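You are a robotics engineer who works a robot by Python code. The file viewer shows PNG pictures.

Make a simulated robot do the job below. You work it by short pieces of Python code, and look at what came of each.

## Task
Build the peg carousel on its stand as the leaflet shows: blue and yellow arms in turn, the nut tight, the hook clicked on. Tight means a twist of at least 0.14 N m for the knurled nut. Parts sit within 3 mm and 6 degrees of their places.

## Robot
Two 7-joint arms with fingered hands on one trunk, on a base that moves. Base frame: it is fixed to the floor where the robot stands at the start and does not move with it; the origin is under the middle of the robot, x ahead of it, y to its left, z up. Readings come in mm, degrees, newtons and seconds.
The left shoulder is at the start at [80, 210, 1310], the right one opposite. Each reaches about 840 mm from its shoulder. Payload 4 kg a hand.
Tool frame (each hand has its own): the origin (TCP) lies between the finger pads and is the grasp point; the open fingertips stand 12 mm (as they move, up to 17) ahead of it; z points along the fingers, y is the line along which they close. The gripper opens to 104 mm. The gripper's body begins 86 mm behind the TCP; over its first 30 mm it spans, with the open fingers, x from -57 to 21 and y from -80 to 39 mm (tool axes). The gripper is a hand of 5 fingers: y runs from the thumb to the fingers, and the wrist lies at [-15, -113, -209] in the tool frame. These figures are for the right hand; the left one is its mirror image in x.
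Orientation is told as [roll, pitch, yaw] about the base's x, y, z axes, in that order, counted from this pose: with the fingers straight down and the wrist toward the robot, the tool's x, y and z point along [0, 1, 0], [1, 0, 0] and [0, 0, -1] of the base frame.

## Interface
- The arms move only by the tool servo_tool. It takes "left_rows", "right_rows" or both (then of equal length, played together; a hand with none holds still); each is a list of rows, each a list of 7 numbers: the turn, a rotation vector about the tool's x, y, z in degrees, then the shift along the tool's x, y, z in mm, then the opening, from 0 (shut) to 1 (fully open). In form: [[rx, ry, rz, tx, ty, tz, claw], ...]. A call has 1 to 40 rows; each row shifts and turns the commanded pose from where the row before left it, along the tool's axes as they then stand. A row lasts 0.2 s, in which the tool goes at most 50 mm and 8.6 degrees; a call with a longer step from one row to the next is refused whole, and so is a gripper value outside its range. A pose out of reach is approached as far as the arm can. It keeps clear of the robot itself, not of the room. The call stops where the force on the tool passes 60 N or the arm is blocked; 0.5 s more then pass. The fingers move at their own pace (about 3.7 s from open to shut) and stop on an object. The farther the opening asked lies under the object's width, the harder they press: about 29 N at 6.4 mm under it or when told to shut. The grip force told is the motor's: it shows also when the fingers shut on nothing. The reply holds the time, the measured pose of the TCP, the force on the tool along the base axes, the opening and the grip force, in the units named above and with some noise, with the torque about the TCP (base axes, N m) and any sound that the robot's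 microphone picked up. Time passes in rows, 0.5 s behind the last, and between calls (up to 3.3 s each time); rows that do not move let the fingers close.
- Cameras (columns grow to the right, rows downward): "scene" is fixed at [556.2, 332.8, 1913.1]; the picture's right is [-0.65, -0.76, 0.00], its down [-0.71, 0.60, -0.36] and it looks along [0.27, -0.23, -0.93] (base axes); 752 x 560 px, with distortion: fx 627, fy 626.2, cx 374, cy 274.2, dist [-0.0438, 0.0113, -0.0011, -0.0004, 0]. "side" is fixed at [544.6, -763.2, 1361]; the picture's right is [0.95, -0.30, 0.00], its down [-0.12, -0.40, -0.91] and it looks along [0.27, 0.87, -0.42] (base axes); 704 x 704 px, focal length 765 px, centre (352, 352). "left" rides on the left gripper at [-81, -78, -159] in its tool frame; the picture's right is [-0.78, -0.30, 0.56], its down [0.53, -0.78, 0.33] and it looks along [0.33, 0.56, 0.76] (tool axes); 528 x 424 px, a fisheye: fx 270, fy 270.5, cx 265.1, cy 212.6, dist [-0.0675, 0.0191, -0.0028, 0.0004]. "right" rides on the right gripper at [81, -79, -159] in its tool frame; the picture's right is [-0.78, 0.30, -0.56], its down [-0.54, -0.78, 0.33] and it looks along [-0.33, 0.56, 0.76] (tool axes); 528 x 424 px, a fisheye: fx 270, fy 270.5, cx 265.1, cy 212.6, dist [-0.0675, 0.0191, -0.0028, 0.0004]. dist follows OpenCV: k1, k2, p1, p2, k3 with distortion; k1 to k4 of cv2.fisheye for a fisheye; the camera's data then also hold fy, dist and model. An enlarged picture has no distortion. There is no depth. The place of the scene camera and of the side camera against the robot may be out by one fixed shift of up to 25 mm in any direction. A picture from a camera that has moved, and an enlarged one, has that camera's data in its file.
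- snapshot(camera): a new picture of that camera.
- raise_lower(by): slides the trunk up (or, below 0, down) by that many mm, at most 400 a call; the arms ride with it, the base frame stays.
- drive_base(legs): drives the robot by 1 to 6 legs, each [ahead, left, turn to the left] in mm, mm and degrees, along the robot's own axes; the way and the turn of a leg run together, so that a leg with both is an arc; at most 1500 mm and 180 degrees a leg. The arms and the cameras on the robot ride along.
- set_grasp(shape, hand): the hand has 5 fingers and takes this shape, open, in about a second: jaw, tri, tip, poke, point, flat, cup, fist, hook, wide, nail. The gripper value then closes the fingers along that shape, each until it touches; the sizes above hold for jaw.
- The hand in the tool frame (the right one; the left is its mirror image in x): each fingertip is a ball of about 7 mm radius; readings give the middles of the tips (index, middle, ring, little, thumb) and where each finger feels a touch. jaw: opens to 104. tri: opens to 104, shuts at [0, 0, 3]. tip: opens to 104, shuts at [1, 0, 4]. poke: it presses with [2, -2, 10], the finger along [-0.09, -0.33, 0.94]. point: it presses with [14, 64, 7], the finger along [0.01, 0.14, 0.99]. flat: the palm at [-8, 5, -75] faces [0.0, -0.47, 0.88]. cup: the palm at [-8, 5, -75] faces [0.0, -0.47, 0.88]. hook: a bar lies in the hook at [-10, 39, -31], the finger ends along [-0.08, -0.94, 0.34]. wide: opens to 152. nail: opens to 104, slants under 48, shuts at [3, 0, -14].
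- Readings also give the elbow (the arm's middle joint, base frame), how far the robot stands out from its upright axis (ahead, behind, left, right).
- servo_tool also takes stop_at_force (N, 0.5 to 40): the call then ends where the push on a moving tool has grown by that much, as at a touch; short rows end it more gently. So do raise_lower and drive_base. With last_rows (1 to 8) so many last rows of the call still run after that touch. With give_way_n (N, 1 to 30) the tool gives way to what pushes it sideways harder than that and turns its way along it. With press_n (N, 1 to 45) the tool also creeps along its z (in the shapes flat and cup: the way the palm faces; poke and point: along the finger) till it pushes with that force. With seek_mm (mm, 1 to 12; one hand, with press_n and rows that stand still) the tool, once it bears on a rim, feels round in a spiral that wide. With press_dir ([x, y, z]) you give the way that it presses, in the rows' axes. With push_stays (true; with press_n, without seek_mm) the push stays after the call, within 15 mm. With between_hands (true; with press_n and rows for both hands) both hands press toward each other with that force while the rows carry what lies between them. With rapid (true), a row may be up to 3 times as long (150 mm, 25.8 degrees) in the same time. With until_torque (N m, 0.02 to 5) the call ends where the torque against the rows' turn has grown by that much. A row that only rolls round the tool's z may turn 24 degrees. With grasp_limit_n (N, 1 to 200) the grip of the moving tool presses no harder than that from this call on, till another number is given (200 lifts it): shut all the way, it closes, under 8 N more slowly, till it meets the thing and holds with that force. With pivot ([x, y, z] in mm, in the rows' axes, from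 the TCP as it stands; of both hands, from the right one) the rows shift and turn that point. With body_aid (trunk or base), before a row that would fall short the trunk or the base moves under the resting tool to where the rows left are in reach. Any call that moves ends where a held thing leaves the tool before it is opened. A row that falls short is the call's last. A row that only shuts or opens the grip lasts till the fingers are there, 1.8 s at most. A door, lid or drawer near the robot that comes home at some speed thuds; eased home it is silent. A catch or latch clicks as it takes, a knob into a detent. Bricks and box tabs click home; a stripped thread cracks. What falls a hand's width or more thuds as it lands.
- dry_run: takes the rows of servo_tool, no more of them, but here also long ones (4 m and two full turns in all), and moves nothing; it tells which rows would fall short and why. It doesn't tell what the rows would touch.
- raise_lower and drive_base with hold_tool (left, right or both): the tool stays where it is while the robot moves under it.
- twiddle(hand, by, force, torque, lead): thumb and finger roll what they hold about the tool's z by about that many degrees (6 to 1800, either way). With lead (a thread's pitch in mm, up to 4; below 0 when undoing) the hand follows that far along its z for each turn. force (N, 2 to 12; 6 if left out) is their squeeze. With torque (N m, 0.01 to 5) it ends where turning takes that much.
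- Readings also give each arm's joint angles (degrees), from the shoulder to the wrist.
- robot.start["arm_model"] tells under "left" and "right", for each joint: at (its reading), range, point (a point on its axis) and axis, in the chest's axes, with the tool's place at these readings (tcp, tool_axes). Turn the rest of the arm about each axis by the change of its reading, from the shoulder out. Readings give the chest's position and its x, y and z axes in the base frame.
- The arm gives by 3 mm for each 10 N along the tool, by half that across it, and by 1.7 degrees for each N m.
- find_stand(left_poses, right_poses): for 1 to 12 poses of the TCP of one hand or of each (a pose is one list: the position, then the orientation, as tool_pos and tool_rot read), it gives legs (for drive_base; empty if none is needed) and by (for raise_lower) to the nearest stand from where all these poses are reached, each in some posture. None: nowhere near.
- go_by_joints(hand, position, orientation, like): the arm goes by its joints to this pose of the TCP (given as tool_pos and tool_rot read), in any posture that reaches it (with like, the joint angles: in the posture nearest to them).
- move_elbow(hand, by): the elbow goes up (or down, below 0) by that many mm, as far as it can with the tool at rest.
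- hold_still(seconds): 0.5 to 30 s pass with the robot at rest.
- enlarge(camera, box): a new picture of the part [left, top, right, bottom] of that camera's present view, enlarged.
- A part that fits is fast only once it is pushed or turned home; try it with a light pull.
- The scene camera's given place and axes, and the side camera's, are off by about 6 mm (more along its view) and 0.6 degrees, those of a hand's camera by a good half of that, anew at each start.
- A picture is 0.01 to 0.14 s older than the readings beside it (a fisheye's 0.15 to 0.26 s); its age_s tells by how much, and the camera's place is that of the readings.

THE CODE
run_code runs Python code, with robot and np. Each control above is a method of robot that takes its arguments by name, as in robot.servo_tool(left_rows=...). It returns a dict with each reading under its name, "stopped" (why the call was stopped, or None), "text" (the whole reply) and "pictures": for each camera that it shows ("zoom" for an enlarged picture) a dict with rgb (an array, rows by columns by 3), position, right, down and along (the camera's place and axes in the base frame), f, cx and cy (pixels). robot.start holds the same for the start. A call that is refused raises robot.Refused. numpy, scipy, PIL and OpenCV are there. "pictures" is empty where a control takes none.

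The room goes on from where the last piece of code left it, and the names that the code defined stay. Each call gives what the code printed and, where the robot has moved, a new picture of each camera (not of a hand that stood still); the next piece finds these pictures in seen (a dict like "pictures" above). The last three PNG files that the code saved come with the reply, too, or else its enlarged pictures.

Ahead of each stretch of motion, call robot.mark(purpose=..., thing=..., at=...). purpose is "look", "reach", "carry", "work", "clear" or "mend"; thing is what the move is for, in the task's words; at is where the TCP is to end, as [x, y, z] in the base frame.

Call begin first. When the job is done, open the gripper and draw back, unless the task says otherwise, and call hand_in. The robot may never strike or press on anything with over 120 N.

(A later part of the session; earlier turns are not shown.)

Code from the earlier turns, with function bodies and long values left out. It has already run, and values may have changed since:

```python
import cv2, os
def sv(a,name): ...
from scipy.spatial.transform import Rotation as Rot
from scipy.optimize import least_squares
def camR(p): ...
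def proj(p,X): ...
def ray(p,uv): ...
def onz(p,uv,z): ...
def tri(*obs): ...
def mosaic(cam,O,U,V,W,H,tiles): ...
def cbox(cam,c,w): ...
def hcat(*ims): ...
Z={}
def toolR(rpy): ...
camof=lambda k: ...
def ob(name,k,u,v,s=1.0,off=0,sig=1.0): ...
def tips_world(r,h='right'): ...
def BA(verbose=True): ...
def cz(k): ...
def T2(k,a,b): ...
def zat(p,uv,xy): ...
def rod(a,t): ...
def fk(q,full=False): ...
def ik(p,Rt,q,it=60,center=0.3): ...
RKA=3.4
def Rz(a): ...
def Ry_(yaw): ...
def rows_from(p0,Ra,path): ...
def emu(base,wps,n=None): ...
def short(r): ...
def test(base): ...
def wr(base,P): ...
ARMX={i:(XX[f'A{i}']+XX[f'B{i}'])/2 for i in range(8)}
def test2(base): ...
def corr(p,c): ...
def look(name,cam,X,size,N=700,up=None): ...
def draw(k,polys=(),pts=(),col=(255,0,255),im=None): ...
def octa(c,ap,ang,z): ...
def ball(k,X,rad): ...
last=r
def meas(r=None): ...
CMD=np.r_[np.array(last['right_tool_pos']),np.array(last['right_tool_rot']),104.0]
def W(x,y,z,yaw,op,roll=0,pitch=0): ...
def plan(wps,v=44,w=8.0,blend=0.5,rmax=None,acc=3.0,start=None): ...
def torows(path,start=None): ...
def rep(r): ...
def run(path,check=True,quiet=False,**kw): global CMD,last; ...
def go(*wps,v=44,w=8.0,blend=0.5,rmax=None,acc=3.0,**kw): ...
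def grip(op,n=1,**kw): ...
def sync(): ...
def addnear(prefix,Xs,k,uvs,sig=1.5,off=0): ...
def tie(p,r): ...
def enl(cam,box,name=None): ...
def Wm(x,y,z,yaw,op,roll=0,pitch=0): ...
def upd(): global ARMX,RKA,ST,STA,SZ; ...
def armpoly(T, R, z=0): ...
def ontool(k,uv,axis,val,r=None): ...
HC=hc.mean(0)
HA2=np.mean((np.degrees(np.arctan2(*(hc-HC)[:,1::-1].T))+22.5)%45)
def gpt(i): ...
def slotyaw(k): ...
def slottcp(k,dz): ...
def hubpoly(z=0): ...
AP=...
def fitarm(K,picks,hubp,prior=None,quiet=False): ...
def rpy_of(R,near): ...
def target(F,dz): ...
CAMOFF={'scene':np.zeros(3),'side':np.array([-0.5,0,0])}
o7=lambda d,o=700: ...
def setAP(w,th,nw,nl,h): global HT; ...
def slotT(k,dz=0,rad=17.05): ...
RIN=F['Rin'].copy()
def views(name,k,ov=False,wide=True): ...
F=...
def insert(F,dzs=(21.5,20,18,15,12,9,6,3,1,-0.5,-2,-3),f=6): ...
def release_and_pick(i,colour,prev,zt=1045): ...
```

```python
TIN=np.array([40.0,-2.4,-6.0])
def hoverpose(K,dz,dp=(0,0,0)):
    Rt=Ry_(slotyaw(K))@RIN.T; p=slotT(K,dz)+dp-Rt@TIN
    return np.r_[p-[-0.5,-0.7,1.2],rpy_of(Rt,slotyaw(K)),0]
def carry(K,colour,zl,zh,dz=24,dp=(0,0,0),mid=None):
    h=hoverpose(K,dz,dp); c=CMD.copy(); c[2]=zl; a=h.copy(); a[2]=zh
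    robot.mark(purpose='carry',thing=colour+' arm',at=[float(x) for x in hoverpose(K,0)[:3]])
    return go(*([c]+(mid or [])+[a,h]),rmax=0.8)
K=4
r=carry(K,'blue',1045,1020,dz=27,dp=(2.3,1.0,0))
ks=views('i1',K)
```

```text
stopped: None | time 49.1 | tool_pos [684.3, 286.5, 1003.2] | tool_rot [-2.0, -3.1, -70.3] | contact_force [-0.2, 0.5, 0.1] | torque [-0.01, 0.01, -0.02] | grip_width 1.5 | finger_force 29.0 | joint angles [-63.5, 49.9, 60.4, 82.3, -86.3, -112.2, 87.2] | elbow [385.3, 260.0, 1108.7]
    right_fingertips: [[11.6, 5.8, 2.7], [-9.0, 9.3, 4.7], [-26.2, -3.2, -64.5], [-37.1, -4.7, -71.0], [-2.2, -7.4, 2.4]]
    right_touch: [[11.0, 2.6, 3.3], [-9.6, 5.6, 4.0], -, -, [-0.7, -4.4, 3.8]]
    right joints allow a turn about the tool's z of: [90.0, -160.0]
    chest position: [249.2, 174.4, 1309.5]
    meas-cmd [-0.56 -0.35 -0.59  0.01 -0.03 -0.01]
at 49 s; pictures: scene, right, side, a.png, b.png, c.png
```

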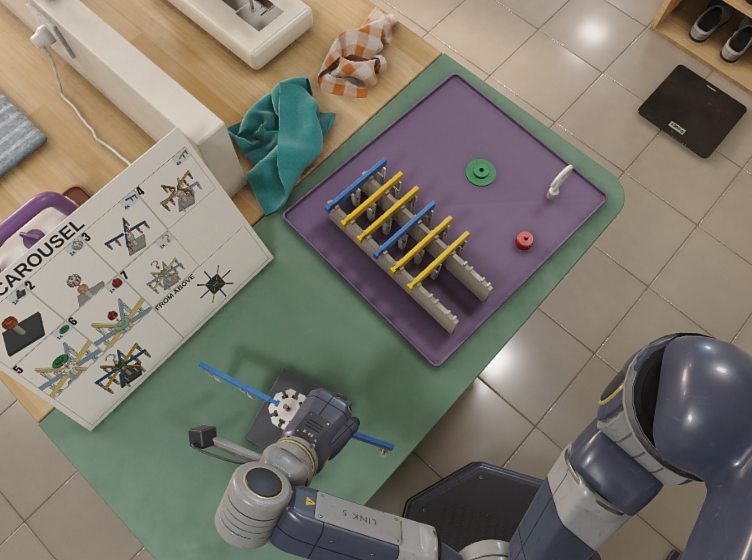

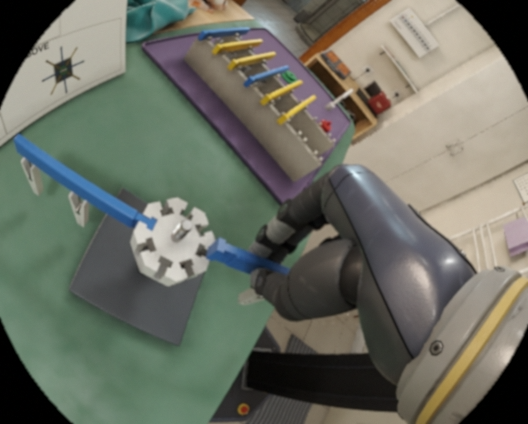

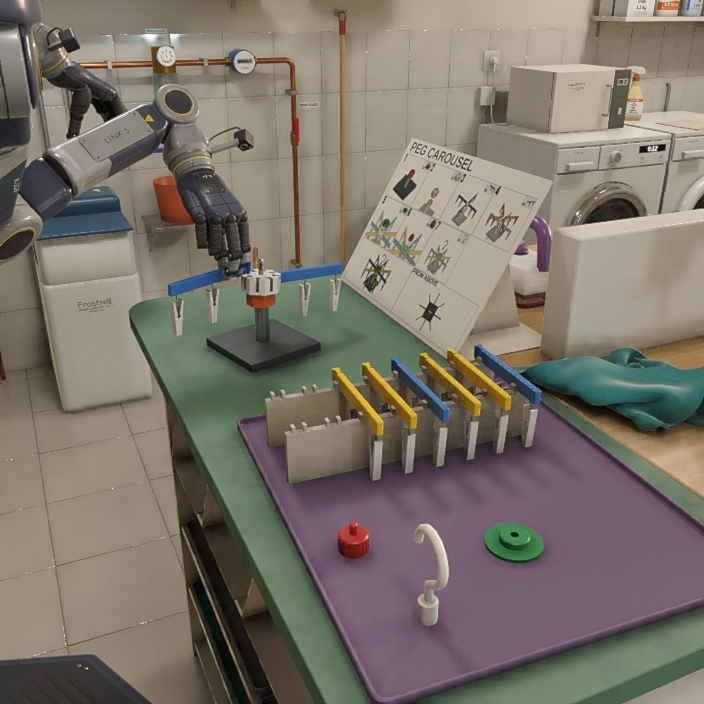

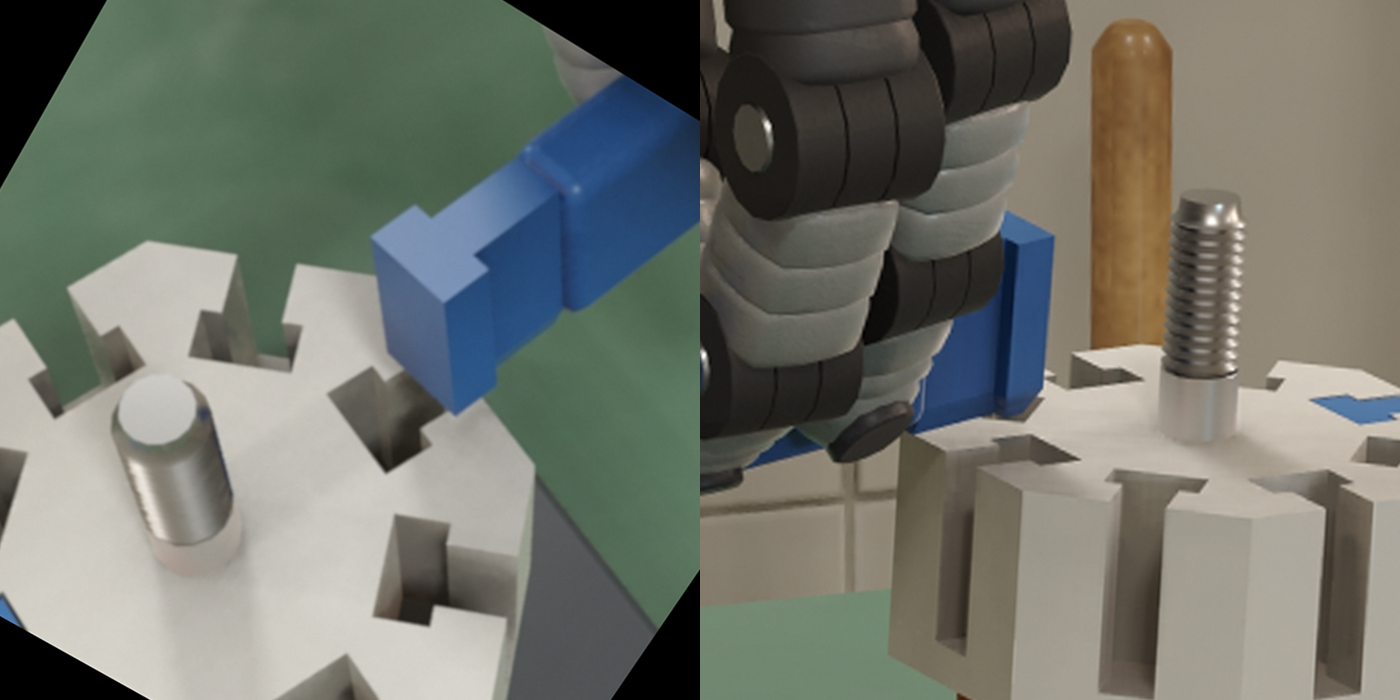

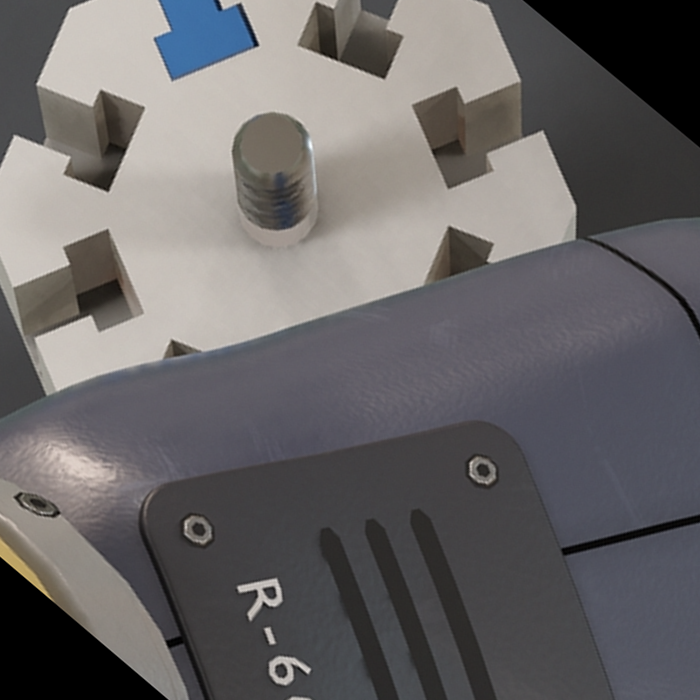

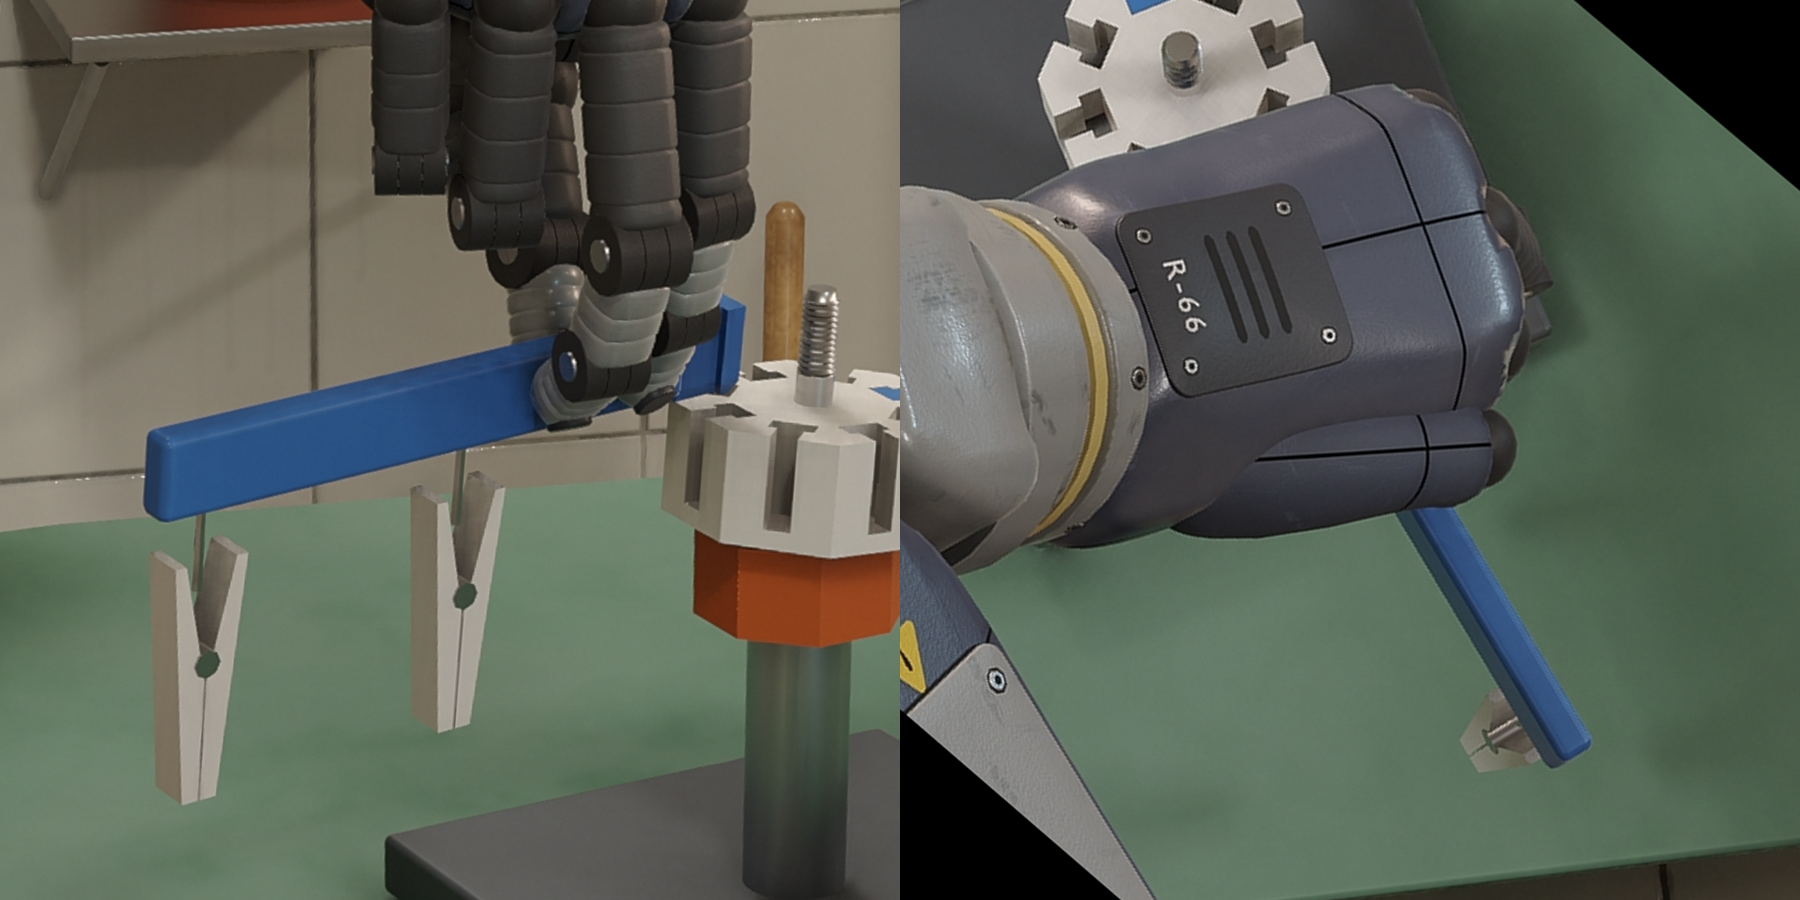

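```python
HUBX=np.zeros(6)
def hubxf(h): return Rot.from_rotvec(np.radians(h[3:])).as_matrix(),h[:3]
def fitarm(K,picks,hubp,h0=None,hsig=(3,4)):
    global HUBX
    m=meas(); Rt=toolR(m[3:]); HP=np.vstack([hubpoly(),HC+[0,0,24.4],octa(HC,27.9,HA2,HC[2]-24)])
    h0=HUBX if h0 is None else np.array(h0,float)
    keys=list(picks); assoc={}
    cams=sorted({camof(k) for k in keys+list(hubp)})
    hx=lambda X,h:(X-HC)@hubxf(h)[0].T+HC+h[:3]
    for k,uvs in hubp.items():
        q=proj(cz(k),hx(HP,h0)); uvs=np.array(uvs,float)
        best=min(((np.minimum(np.linalg.norm(uvs[:,None]-q[None]-[dx,dy],axis=2).min(1),12).sum()+0.03*np.hypot(dx,dy),dx,dy) for dx in range(-36,37,2) for dy in range(-36,37,2)))
        assoc[k]=(HP[np.linalg.norm(uvs[:,None]-q[None]-best[1:],axis=2).argmin(1)],uvs)
    def cam(k,x):
        i=cams.index(camof(k)); d=x[12+6*i:18+6*i]
        return lambda X: proj(cz(k),hx(np.atleast_2d(X),d))
    def res(x,show=False):
        T=m[:3]+Rt@x[:3]; R=Rt@Rot.from_rotvec(np.radians(x[3:6])).as_matrix(); r=[]
        for k in keys:
            f=cam(k,x)
            for n,uv in picks[k].items():
                e=f(T+R@AP[n])[0]-uv; r+=list(e/(2.5 if n.startswith('tip') else 1.2))
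            if show: print(' ',k,{n:np.round(f(T+R@AP[n])[0]-uv,1).tolist() for n,uv in picks[k].items()})
        for k,(X,uv) in assoc.items():
            e=cam(k,x)(hx(X,x[6:12]))-uv; r+=list(e.ravel()/1.2)
            if show: print('  hub',k,np.linalg.norm(e,axis=1).round(1))
        for i,c in enumerate(cams):
            d=x[12+6*i:18+6*i]
            if c=='right': r+=list(d[:3]/1.2)+list(d[3:]/0.3)
            elif c=='left': r+=list(d[:3]/4)+list(d[3:]/0.5)
            else: r+=list((d[:3]-CAMOFF[c])/0.2)+list(d[3:]/0.1)
        r+=list((x[:3]-TIN)/4)+list(x[3:6]/8)+list(x[6:9]/hsig[0])+list(x[9:12]/hsig[1])
        return np.array(r)
    x=np.r_[TIN,np.zeros(3),h0,np.zeros(6*len(cams))]
    for it in range(2):
        s=least_squares(res,x,loss='soft_l1',f_scale=1.5); x=s.x
        for k,(X,uv) in assoc.items(): assoc[k]=(HP[np.linalg.norm(uv[:,None]-cam(k,x)(hx(HP,x[6:12]))[None],axis=2).argmin(1)],uv)
    res(x,True); sig=np.sqrt(np.diag(np.linalg.inv(s.jac.T@s.jac)))
    print('in hand',x[:6],'+-',sig[:6]); print('hub',x[6:12],'+-',sig[6:12]); print({c:x[12+6*i:18+6*i] for i,c in enumerate(cams)})
    HUBX=x[6:12].copy()
    Rin=Rot.from_rotvec(np.radians(x[3:6])).as_matrix(); T=m[:3]+Rt@x[:3]; Rs=hubxf(HUBX)[0]@Ry_(slotyaw(K)); Ts=hx(slotT(K),HUBX)
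    print('T in slot frame (inward, y, down)',(T-Ts)@Rs,'bottom',(T+Rt@Rin@[0,0,20]-Ts)@Rs,'rot',np.degrees(Rot.from_matrix(Rs.T@Rt@Rin).as_rotvec()))
    return dict(K=K,tin=x[:3],Rin=Rin,m=m,cmd=CMD.copy(),hub=HUBX.copy())
def target(F,dz,hf=1.0):
    K=F['K']; Rh,th=hubxf(F['hub']*hf); Rt=Rh@Ry_(slotyaw(K))@F['Rin'].T; p=Rh@(slotT(K,dz)-HC)+HC+th-Rt@F['tin']
    w=np.r_[p,rpy_of(Rt,F['m'][5]),0]; w[:6]-=F['m']-F['cmd'][:6]; return w
F=fitarm(4,{'i1_r':{'F+':(371,238),'F-':(445,304),'B-':(488,269),'B+':(415,206),'Fb-':(455,415),'Fb+':(387,350),'N-':(559,190),'N+':(521,155),'Bb-':(496,382)},
 'i1_sd':o7({'F+':(1054,236),'B+':(1016,246),'F-':(1009,211),'Fb+':(1043,393),'Bb+':(1006,403)}),
 'i1w_sd':{'tip':(160,433),'tipb+':(164,520)},'i1w_sc':{'tip':(676,749)}},
 {'i1_r':[(149,240),(68,289),(238,255),(297,264),(536,466),(507,618),(373,616),(349,654),(395,514),(328,394),(387,471),(291,372),(188,357),(57,417),(157,410)],
  'i1_sd':o7([(1022,490),(1114,503),(1170,510),(1254,518),(1111,469),(1207,479),(1079,458),(1212,196),(888,654)]),
  'i1_sc':[(172,80),(259,45),(299,44),(386,78),(413,105),(449,188),(449,226),(145,107),(108,190),(108,229),(273,146),(543,131),(14,135)],
  'h1_sc':[(340,76),(526,148),(605,328),(529,508),(342,586),(154,511),(76,332),(154,151),(335,272)]},h0=[2.2,1,1,-1.4,3.3,0])
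print(target(F,22)-CMD)
```

```text
i1_r {'F+': [-0.0, -0.9], 'F-': [0.2, -1.0], 'B-': [1.3, 0.2], 'B+': [-0.2, -1.4], 'Fb-': [-4.4, -0.2], 'Fb+': [-5.0, 1.5], 'N-': [-4.8, 0.2], 'N+': [-6.0, 2.9], 'Bb-': [-4.7, 0.6]}
  i1_sd {'F+': [-4.7, 1.1], 'B+': [-3.0, -0.0], 'F-': [-16.8, -2.3], 'Fb+': [-5.5, 0.5], 'Bb+': [-4.6, -0.3]}
  i1w_sd {'tip': [-0.7, -3.3], 'tipb+': [0.6, -1.5]}
  i1w_sc {'tip': [7.4, 3.8]}
  hub i1_r [0.9 1.5 2.1 0.6 0.1 1.4 3.1 2.3 3.2 2.2 2.  1.4 3.8 1.6 1.7]
  hub i1_sd [4.6 1.5 3.4 1.4 6.4 3.  4.1 2.3 2.2]
  hub i1_sc [1.3 1.  0.5 1.1 1.6 1.6 2.4 1.5 0.2 1.1 2.7 1.8 2.6]
  hub h1_sc [1.1 1.  0.9 1.4 1.4 2.  0.1 1.1 0.5]
in hand [ 35.96  -2.37  -6.91   8.     1.02 -11.13] +- [0.2  0.23 0.23 0.46 0.22 0.22]
hub [ 2.24  1.2   0.87 -1.47  3.81  0.02] +- [0.16 0.21 0.23 0.17 0.17 0.12]
{'right': array([-1.37,  2.64, -0.02, -0.26, -0.2 , -0.42]), 'scene': array([-0.02, -0.06, -0.05, -0.03, -0.03, -0.03]), 'side': array([-0.44,  0.02,  0.06,  0.05,  0.06,  0.07])}
T in slot frame (inward, y, down) [ -5.7   -0.43 -23.83] bottom [-4.8  -2.14 -3.93] rot [ 4.73  2.94 -8.09]
[ 3.52  5.87 -0.5  -2.31 -5.6  -7.49  0.  ]
at 49 s; pictures: none, as the robot has not moved
```

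```python
P1=({'i1_r':{'F+':(371,238),'F-':(445,304),'B-':(488,269),'B+':(415,206),'Fb-':(455,415),'Fb+':(387,350),'N-':(559,190),'N+':(521,155),'Bb-':(496,382)},
 'i1_sd':o7({'F+':(1054,236),'B+':(1016,246),'Fb+':(1043,393),'Bb+':(1006,403)}),
 'i1w_sd':{'tip':(160,433),'tipb+':(164,520)},'i1w_sc':{'tip':(676,749)}},
 {'i1_r':[(149,240),(68,289),(238,255),(297,264),(536,466),(507,618),(373,616),(349,654),(395,514),(328,394),(387,471),(291,372),(188,357),(57,417),(157,410)],
  'i1_sd':o7([(1022,490),(1114,503),(1170,510),(1254,518),(1207,479),(1079,458),(1212,196),(888,654)]),
  'i1_sc':[(172,80),(259,45),(299,44),(386,78),(413,105),(449,188),(449,226),(145,107),(108,190),(108,229),(273,146),(543,131),(14,135)],
  'h1_sc':[(340,76),(526,148),(605,328),(529,508),(342,586),(154,511),(76,332),(154,151),(335,272)]})
F=fitarm(4,*P1)
p=dict(P1[0]); p.pop('i1w_sc'); p.pop('i1w_sd')
F2=fitarm(4,p,P1[1])
m=meas(); Rt=toolR(m[3:]); T=m[:3]+Rt@F['tin']; Ra=Rt@F['Rin']
k1=look('i1x','right',T+Ra@[-30,0,10],110); k2=look('i1x','scene',T+Ra@[-120,0,0],70)
sv(hcat(draw(k1,[armpoly(T,Ra),armpoly(T,Ra,17)]),draw(k2,[armpoly(T,Ra),armpoly(T,Ra,17)])),'a.png')
```

```text
i1_r {'F+': [0.3, -0.7], 'F-': [0.5, -1.0], 'B-': [1.7, 0.1], 'B+': [0.0, -1.3], 'Fb-': [-3.3, -0.1], 'Fb+': [-4.0, 1.7], 'N-': [-4.5, -0.0], 'N+': [-5.7, 2.8], 'Bb-': [-3.7, 0.6]}
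  i1_sd {'F+': [-5.8, 0.7], 'B+': [-4.1, -0.4], 'Fb+': [-6.7, 0.0], 'Bb+': [-5.8, -0.7]}
  i1w_sd {'tip': [-0.7, -3.0], 'tipb+': [0.6, -1.2]}
  i1w_sc {'tip': [8.0, 3.9]}
  hub i1_r [1.  1.3 2.  0.7 0.3 1.3 2.8 2.3 3.  2.1 1.9 1.3 3.7 1.5 1. ]
  hub i1_sd [4.7 1.5 3.4 1.3 3.  4.1 1.9 2.4]
  hub i1_sc [1.3 1.  0.5 1.1 1.6 1.7 2.4 1.5 0.2 1.1 2.5 1.9 2.6]
  hub h1_sc [1.1 0.9 0.9 1.4 1.4 2.  0.1 1.1 0.3]
in hand [ 35.87  -2.44  -6.96   8.08   1.01 -11.21] +- [0.2  0.23 0.23 0.45 0.21 0.22]
hub [ 2.23  1.2   0.9  -1.46  3.76  0.03] +- [0.16 0.2  0.23 0.17 0.17 0.12]
{'right': array([-1.36,  2.61, -0.12, -0.26, -0.05, -0.45]), 'scene': array([-0.03, -0.05, -0.06, -0.03, -0.02, -0.04]), 'side': array([-0.44,  0.01,  0.07,  0.06,  0.03,  0.08])}
T in slot frame (inward, y, down) [ -5.76  -0.5  -23.87] bottom [-4.88 -2.25 -3.96] rot [ 4.83  2.87 -8.16]
  i1_r {'F+': [0.1, -0.1], 'F-': [-0.3, -0.2], 'B-': [1.1, 0.5], 'B+': [0.0, -1.1], 'Fb-': [-1.2, -0.8], 'Fb+': [-1.4, 0.9], 'N-': [-4.4, -0.4], 'N+': [-5.3, 2.3], 'Bb-': [-1.3, -0.3]}
  i1_sd {'F+': [-4.8, 0.9], 'B+': [-3.2, -1.3], 'Fb+': [-8.8, 0.6], 'Bb+': [-8.0, -1.2]}
  hub i1_r [1.  1.6 1.9 0.7 0.3 1.1 2.8 2.4 3.  2.  2.  1.2 3.6 1.8 1.7]
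  hub i1_sd [4.6 1.7 3.5 1.2 3.  4.1 2.4 2.1]
  hub i1_sc [1.2 1.  0.5 1.1 1.6 1.7 2.4 1.5 0.2 1.2 2.6 1.9 2.5]
  hub h1_sc [1.1 0.9 0.9 1.3 1.3 2.  0.1 1.2 0.5]
in hand [ 36.    -2.44  -6.95   8.19  -0.19 -10.9 ] +- [0.21 0.23 0.23 0.4  0.4  0.48]
hub [ 2.23  1.18  0.9  -1.51  3.83  0.03] +- [0.16 0.2  0.23 0.17 0.18 0.12]
{'right': array([-1.34,  2.66, -0.03, -0.15, -0.25, -0.46]), 'scene': array([-0.03, -0.04, -0.03, -0.01, -0.04, -0.02]), 'side': array([-0.44,  0.  ,  0.04,  0.03,  0.07,  0.06])}
T in slot frame (inward, y, down) [ -5.65  -0.5  -23.84] bottom [-5.15 -2.28 -3.92] rot [ 4.98  1.78 -7.82]
at 49 s; pictures: a.png
```

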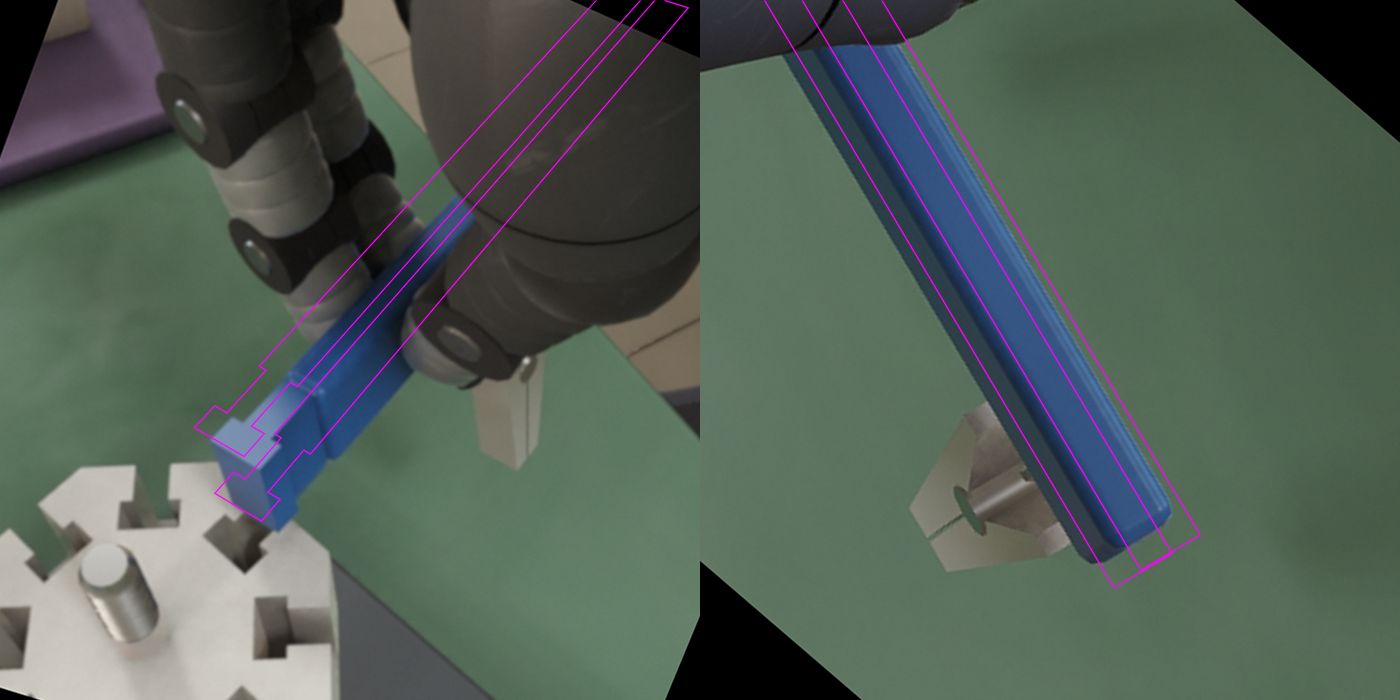

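```python
def track(k0,k1,uvs,win=25):
    a=cv2.cvtColor(Z[k0]['rgb'],cv2.COLOR_RGB2GRAY); b=cv2.cvtColor(Z[k1]['rgb'],cv2.COLOR_RGB2GRAY)
    p=np.array(uvs,np.float32).reshape(-1,1,2); q,st,_=cv2.calcOpticalFlowPyrLK(a,b,p,None,winSize=(win,win),maxLevel=2); return q[:,0].astype(float)
ks=views('i1b',4)
for k in P1[0]:
    uv=list(P1[0][k].values()); print(k,(track(k,k.replace('i1','i1b'),uv)-uv).round(1).tolist())
for k in P1[1]:
    if k[0]=='i': uv=P1[1][k]; print('hub',k,(track(k,k.replace('i1','i1b'),uv)-uv).round(1).tolist())
```

```text
i1_r [[-0.2, -0.0], [0.1, 0.1], [0.1, -0.0], [-0.0, -0.2], [-0.0, -0.1], [0.1, -0.0], [-0.1, 0.4], [0.1, 0.1], [-0.3, -0.2]]
i1_sd [[0.0, 0.0], [0.0, 0.0], [-0.0, -0.0], [0.0, -0.0]]
i1w_sd [[0.0, -0.0], [-0.0, -0.0]]
i1w_sc [[0.0, -0.0]]
hub i1_r [[-0.0, -0.1], [-0.1, -0.0], [0.1, -0.1], [-0.1, -0.1], [0.1, -0.1], [-0.0, -0.1], [0.1, -0.0], [-0.0, 0.2], [0.1, 0.1], [0.2, 0.1], [0.0, -0.1], [-0.0, -0.2], [0.1, -0.0], [0.0, -0.1], [-1.8, 9.6]]
hub i1_sd [[-0.0, 0.0], [0.0, -0.0], [-0.0, 0.0], [0.0, -0.0], [0.0, 0.0], [-0.0, -0.0], [0.0, 0.0], [0.1, 0.0]]
hub i1_sc [[-0.0, 0.0], [0.0, -0.0], [0.0, 0.0], [0.0, 0.0], [0.0, -0.0], [-0.0, 0.0], [-0.0, 0.0], [-0.0, -0.0], [-0.0, 0.0], [0.0, 0.0], [-0.8, -0.8], [-0.0, 0.0], [-0.0, 0.0]]
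at 49 s; pictures: a.png, b.png, c.png
```

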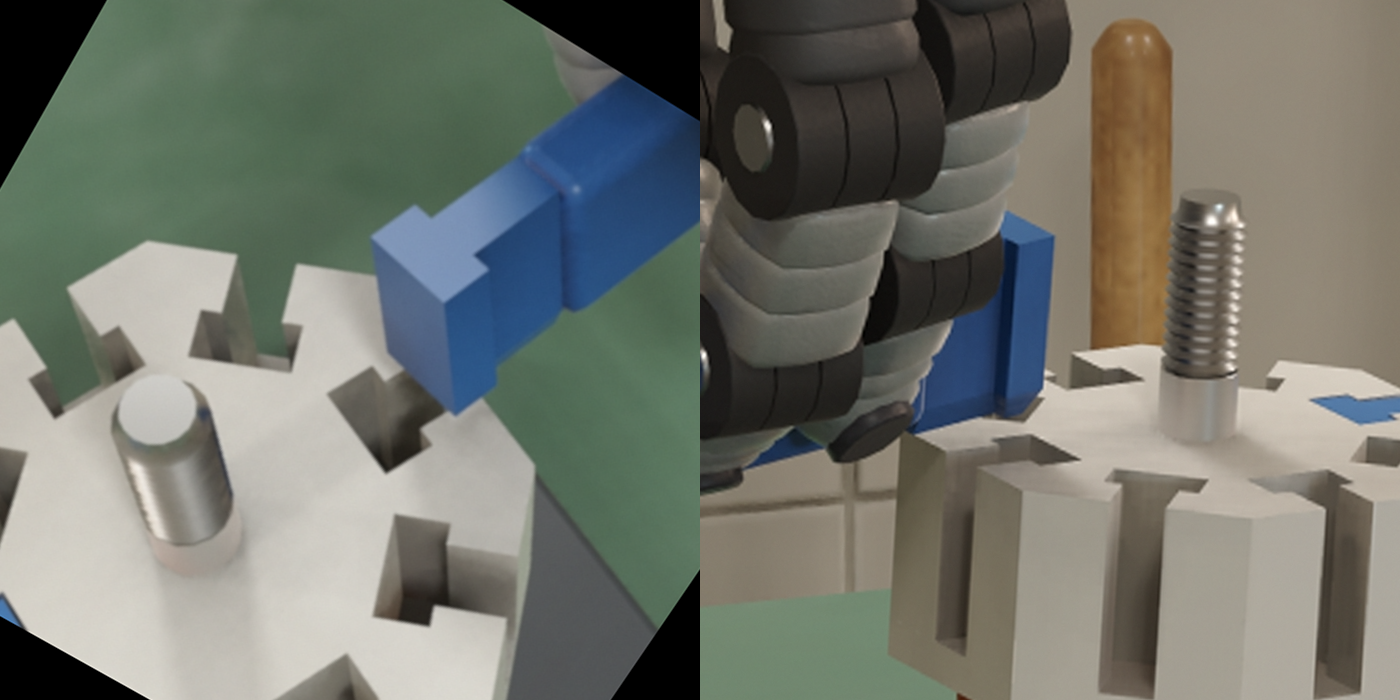

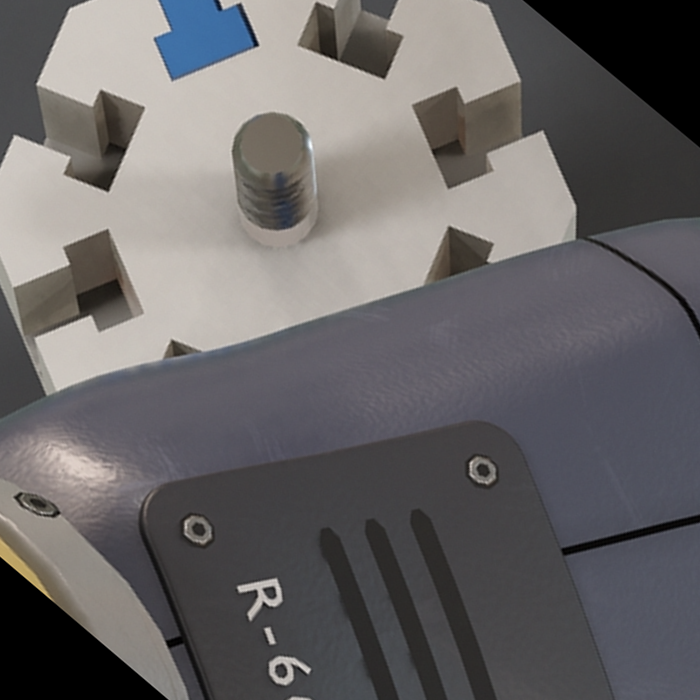

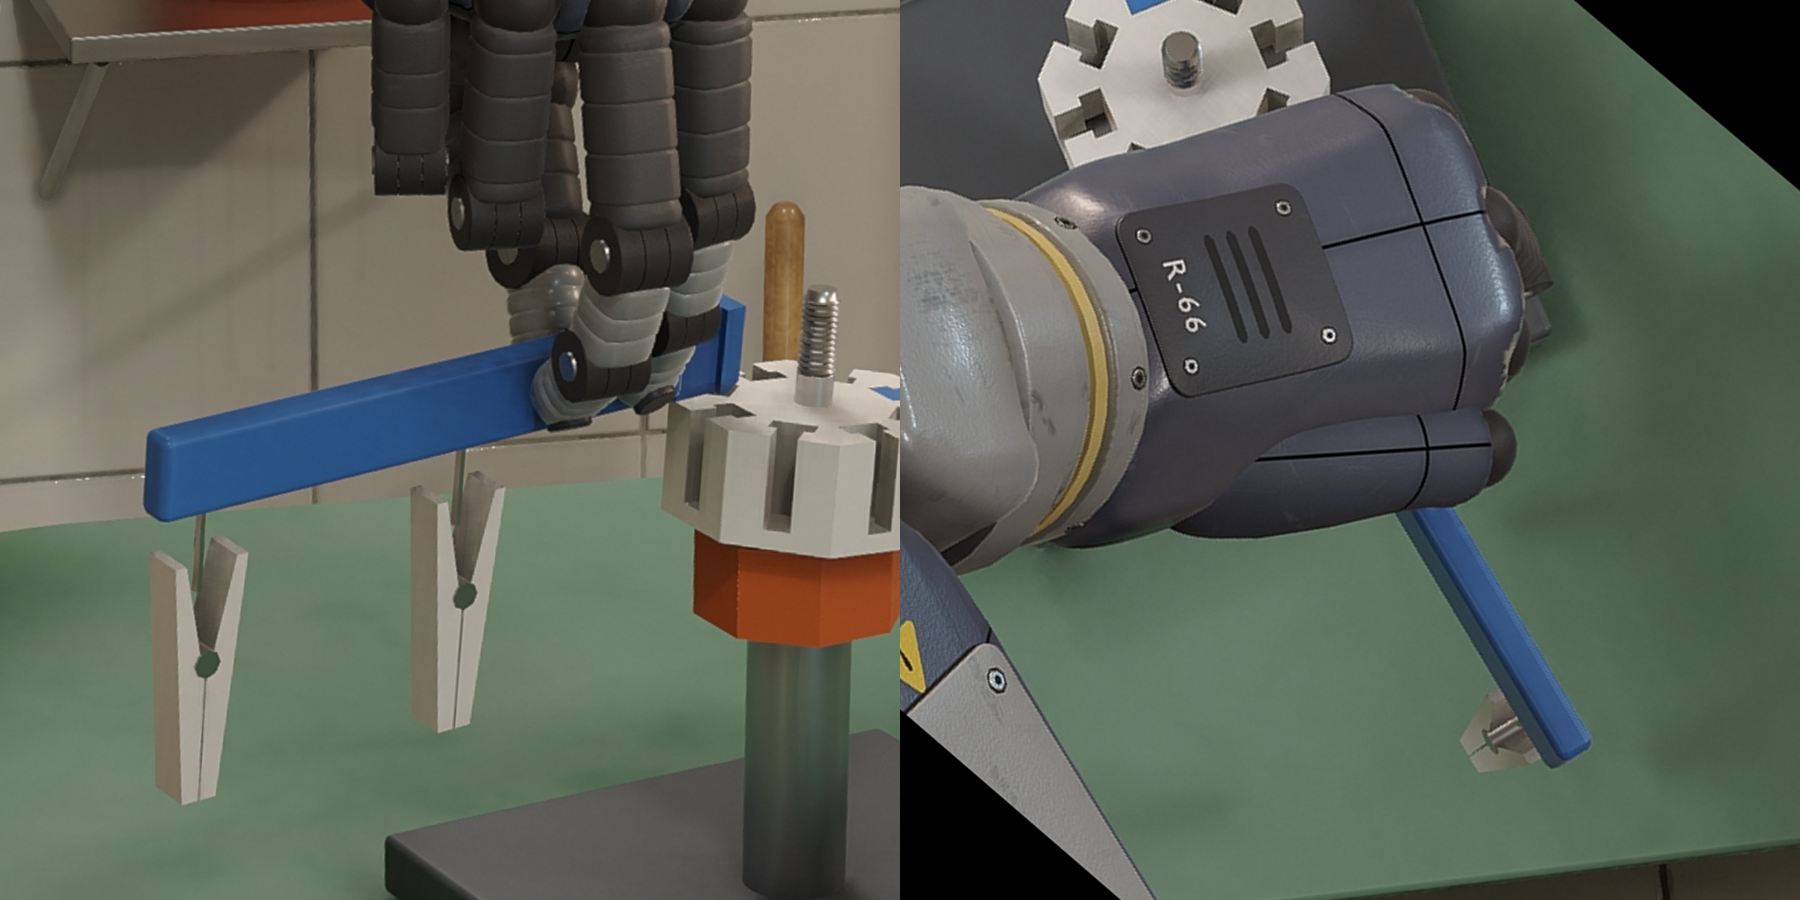

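```python
def settle(path,n=2): return np.vstack([path]+[path[-1]]*n)
def armpts(F,m,names):
    Rt=toolR(m[3:]); return m[:3]+(F['tin']+np.array([AP[n] for n in names])@F['Rin'].T)@Rt.T
def lk(k0,k1,uv,guess,win=21):
    a=cv2.cvtColor(Z[k0]['rgb'],cv2.COLOR_RGB2GRAY); b=cv2.cvtColor(Z[k1]['rgb'],cv2.COLOR_RGB2GRAY)
    A=Z[k0]['rgb']; B=Z[k1]['rgb']; out=[]; S=24; h=11; maps=[]
    for p,g in zip(uv,guess):
        t=cv2.getRectSubPix(A,(2*h+1,2*h+1),tuple(map(float,p))).astype(np.float32); s=cv2.getRectSubPix(B,(2*(h+S)+1,)*2,tuple(map(float,np.clip(g,0,B.shape[0]-1)))).astype(np.float32)
        maps.append(cv2.matchTemplate(s,t,cv2.TM_CCOEFF_NORMED))
    tot=np.sum(maps,0); j0,i0=np.unravel_index(tot.argmax(),tot.shape)
    yy,xx=np.mgrid[:2*S+1,:2*S+1]
    for M,g in zip(maps,guess):
        M2=np.where(np.hypot(yy-j0,xx-i0)<=5,M,-1); j,i=np.unravel_index(M2.argmax(),M.shape)
        if M[j,i]<0.75 or min(i,j)<1 or max(i,j)>=2*S or g.min()<12 or g.max()>B.shape[0]-12: out.append(None); continue
        sub=lambda a,b,c: float(np.clip(0.5*(a-c)/(a-2*b+c-1e-9),-1,1))
        out.append((g[0]+i-S+sub(M[j,i-1],M[j,i],M[j,i+1]),g[1]+j-S+sub(M[j-1,i],M[j,i],M[j+1,i])))
    return out
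def retrack(P,old,new,F):
    picks={};hubp={}; m=meas()
    for k,d in P[0].items():
        k1=k.replace(old,new,1); n=list(d); uv=np.array([d[a] for a in n],float)
        g=proj(cz(k1),armpts(F,m,n))+uv-proj(cz(k),armpts(F,F['m'],n))
        picks[k1]={a:q for a,q in zip(n,lk(k,k1,uv,g)) if q is not None}
    HP=np.vstack([hubpoly(),HC+[0,0,24.4],octa(HC,27.9,HA2,HC[2]-24)]); HP=(HP-HC)@hubxf(F['hub'])[0].T+HC+F['hub'][:3]
    for k,uv in P[1].items():
        if not k.startswith(old): continue
        k1=k.replace(old,new,1); uv=np.array(uv,float); X=np.atleast_2d(onz(cz(k),uv,HC[2]))
        hubp[k1]=[q for q in lk(k,k1,uv,proj(cz(k1),X)) if q is not None]
    picks={k:v for k,v in picks.items() if v}; hubp={k:v for k,v in hubp.items() if v}
    ims={}
    for k in [new+'_r',new+'_sd',new+'_sc',new+'w_sd',new+'w_sc']:
        im=Z[k]['rgb'].copy()
        for q in list(picks.get(k,{}).values())+list(hubp.get(k,[])): cv2.circle(im,(int(q[0]*16),int(q[1]*16)),32,(255,0,255),-1,cv2.LINE_AA,4)
        ims[k]=im
    I=list(ims.values()); sv(hcat(*I[:2]),'a.png'); sv(I[2],'b.png'); sv(cv2.resize(hcat(*I[3:]),None,fx=.6,fy=.6,interpolation=cv2.INTER_AREA),'c.png')
    return picks,hubp
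def align(F,P,old,new,dz=22.3):
    global TIN,RIN
    TIN=F['tin'].copy(); RIN=F['Rin'].copy()
    run(settle(plan([target(F,dz)],v=4,w=3,acc=1)))
    views(new,F['K']); P2=retrack(P,old,new,F); return fitarm(F['K'],*P2),P2
HUBX=F['hub'].copy()
F,P1b=align(F,P1,'i1','i1c',22.5)
```

```text
stopped: None | time 50.7 | tool_pos [688.2, 292.3, 1005.3] | tool_rot [-4.1, -8.8, -78.0] | contact_force [0.9, -0.2, 0.6] | torque [-0.01, 0.0, 0.01] | grip_width 2.2 | finger_force 28.9 | joint angles [-60.4, 58.1, 67.6, 70.6, -97.5, -112.5, 96.4] | elbow [397.8, 289.0, 1144.2]
    right_mean force: [0.28, 0.04, -0.12]
    right_fingertips: [[7.8, 6.4, 2.9], [-8.6, 9.2, 4.6], [-26.2, -3.2, -64.5], [-37.1, -4.7, -71.0], [-0.6, -8.2, 1.8]]
    right_touch: [[7.4, 4.9, 3.2], [-8.1, 4.9, 3.2], -, -, [-1.2, -4.2, 3.6]]
    right joints allow a turn about the tool's z of: [70.0, -260.0]
    chest position: [250.6, 174.7, 1310.5]
    meas-cmd [-0.28 -0.4   1.58  0.15 -0.04 -0.15]
  i1c_r {'Fb+': [-4.8, 0.2]}
  i1c_sd {'B+': [-0.3, 0.3], 'Bb+': [-7.1, -0.4]}
  i1cw_sd {'tip': [0.8, -1.6], 'tipb+': [0.0, 1.4]}
  hub i1c_r [2.2 0.3 2.3 1.9 2.6 2.5 3.9 2.8 2.3 3.4 3.5 1.3]
  hub i1c_sd [3.5 7.6 4.8 1.  1.7 2.9 0.4 1.5]
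  hub i1c_sc [0.9 1.  0.4 1.2 1.1 2.6 1.8 0.4 1.5 1.8 2.2]
in hand [38.2  -2.78 -4.63  8.44  1.25 -5.4 ] +- [0.26 0.46 0.26 1.72 0.24 0.53]
hub [ 2.1   1.13  1.07 -1.39  3.63  0.04] +- [0.16 0.2  0.24 0.27 0.22 0.16]
{'right': array([-0.5 ,  2.66,  1.28, -0.26, -0.28, -0.43]), 'scene': array([-0.01, -0.  , -0.01,  0.  ,  0.01, -0.01]), 'side': array([-0.47, -0.03, -0.02,  0.02,  0.02,  0.05])}
T in slot frame (inward, y, down) [  2.56   0.65 -22.29] bottom [ 2.8   0.59 -2.29] rot [0.22 0.67 5.9 ]
at 51 s; pictures: scene, right, side, a.png, b.png, c.png
```

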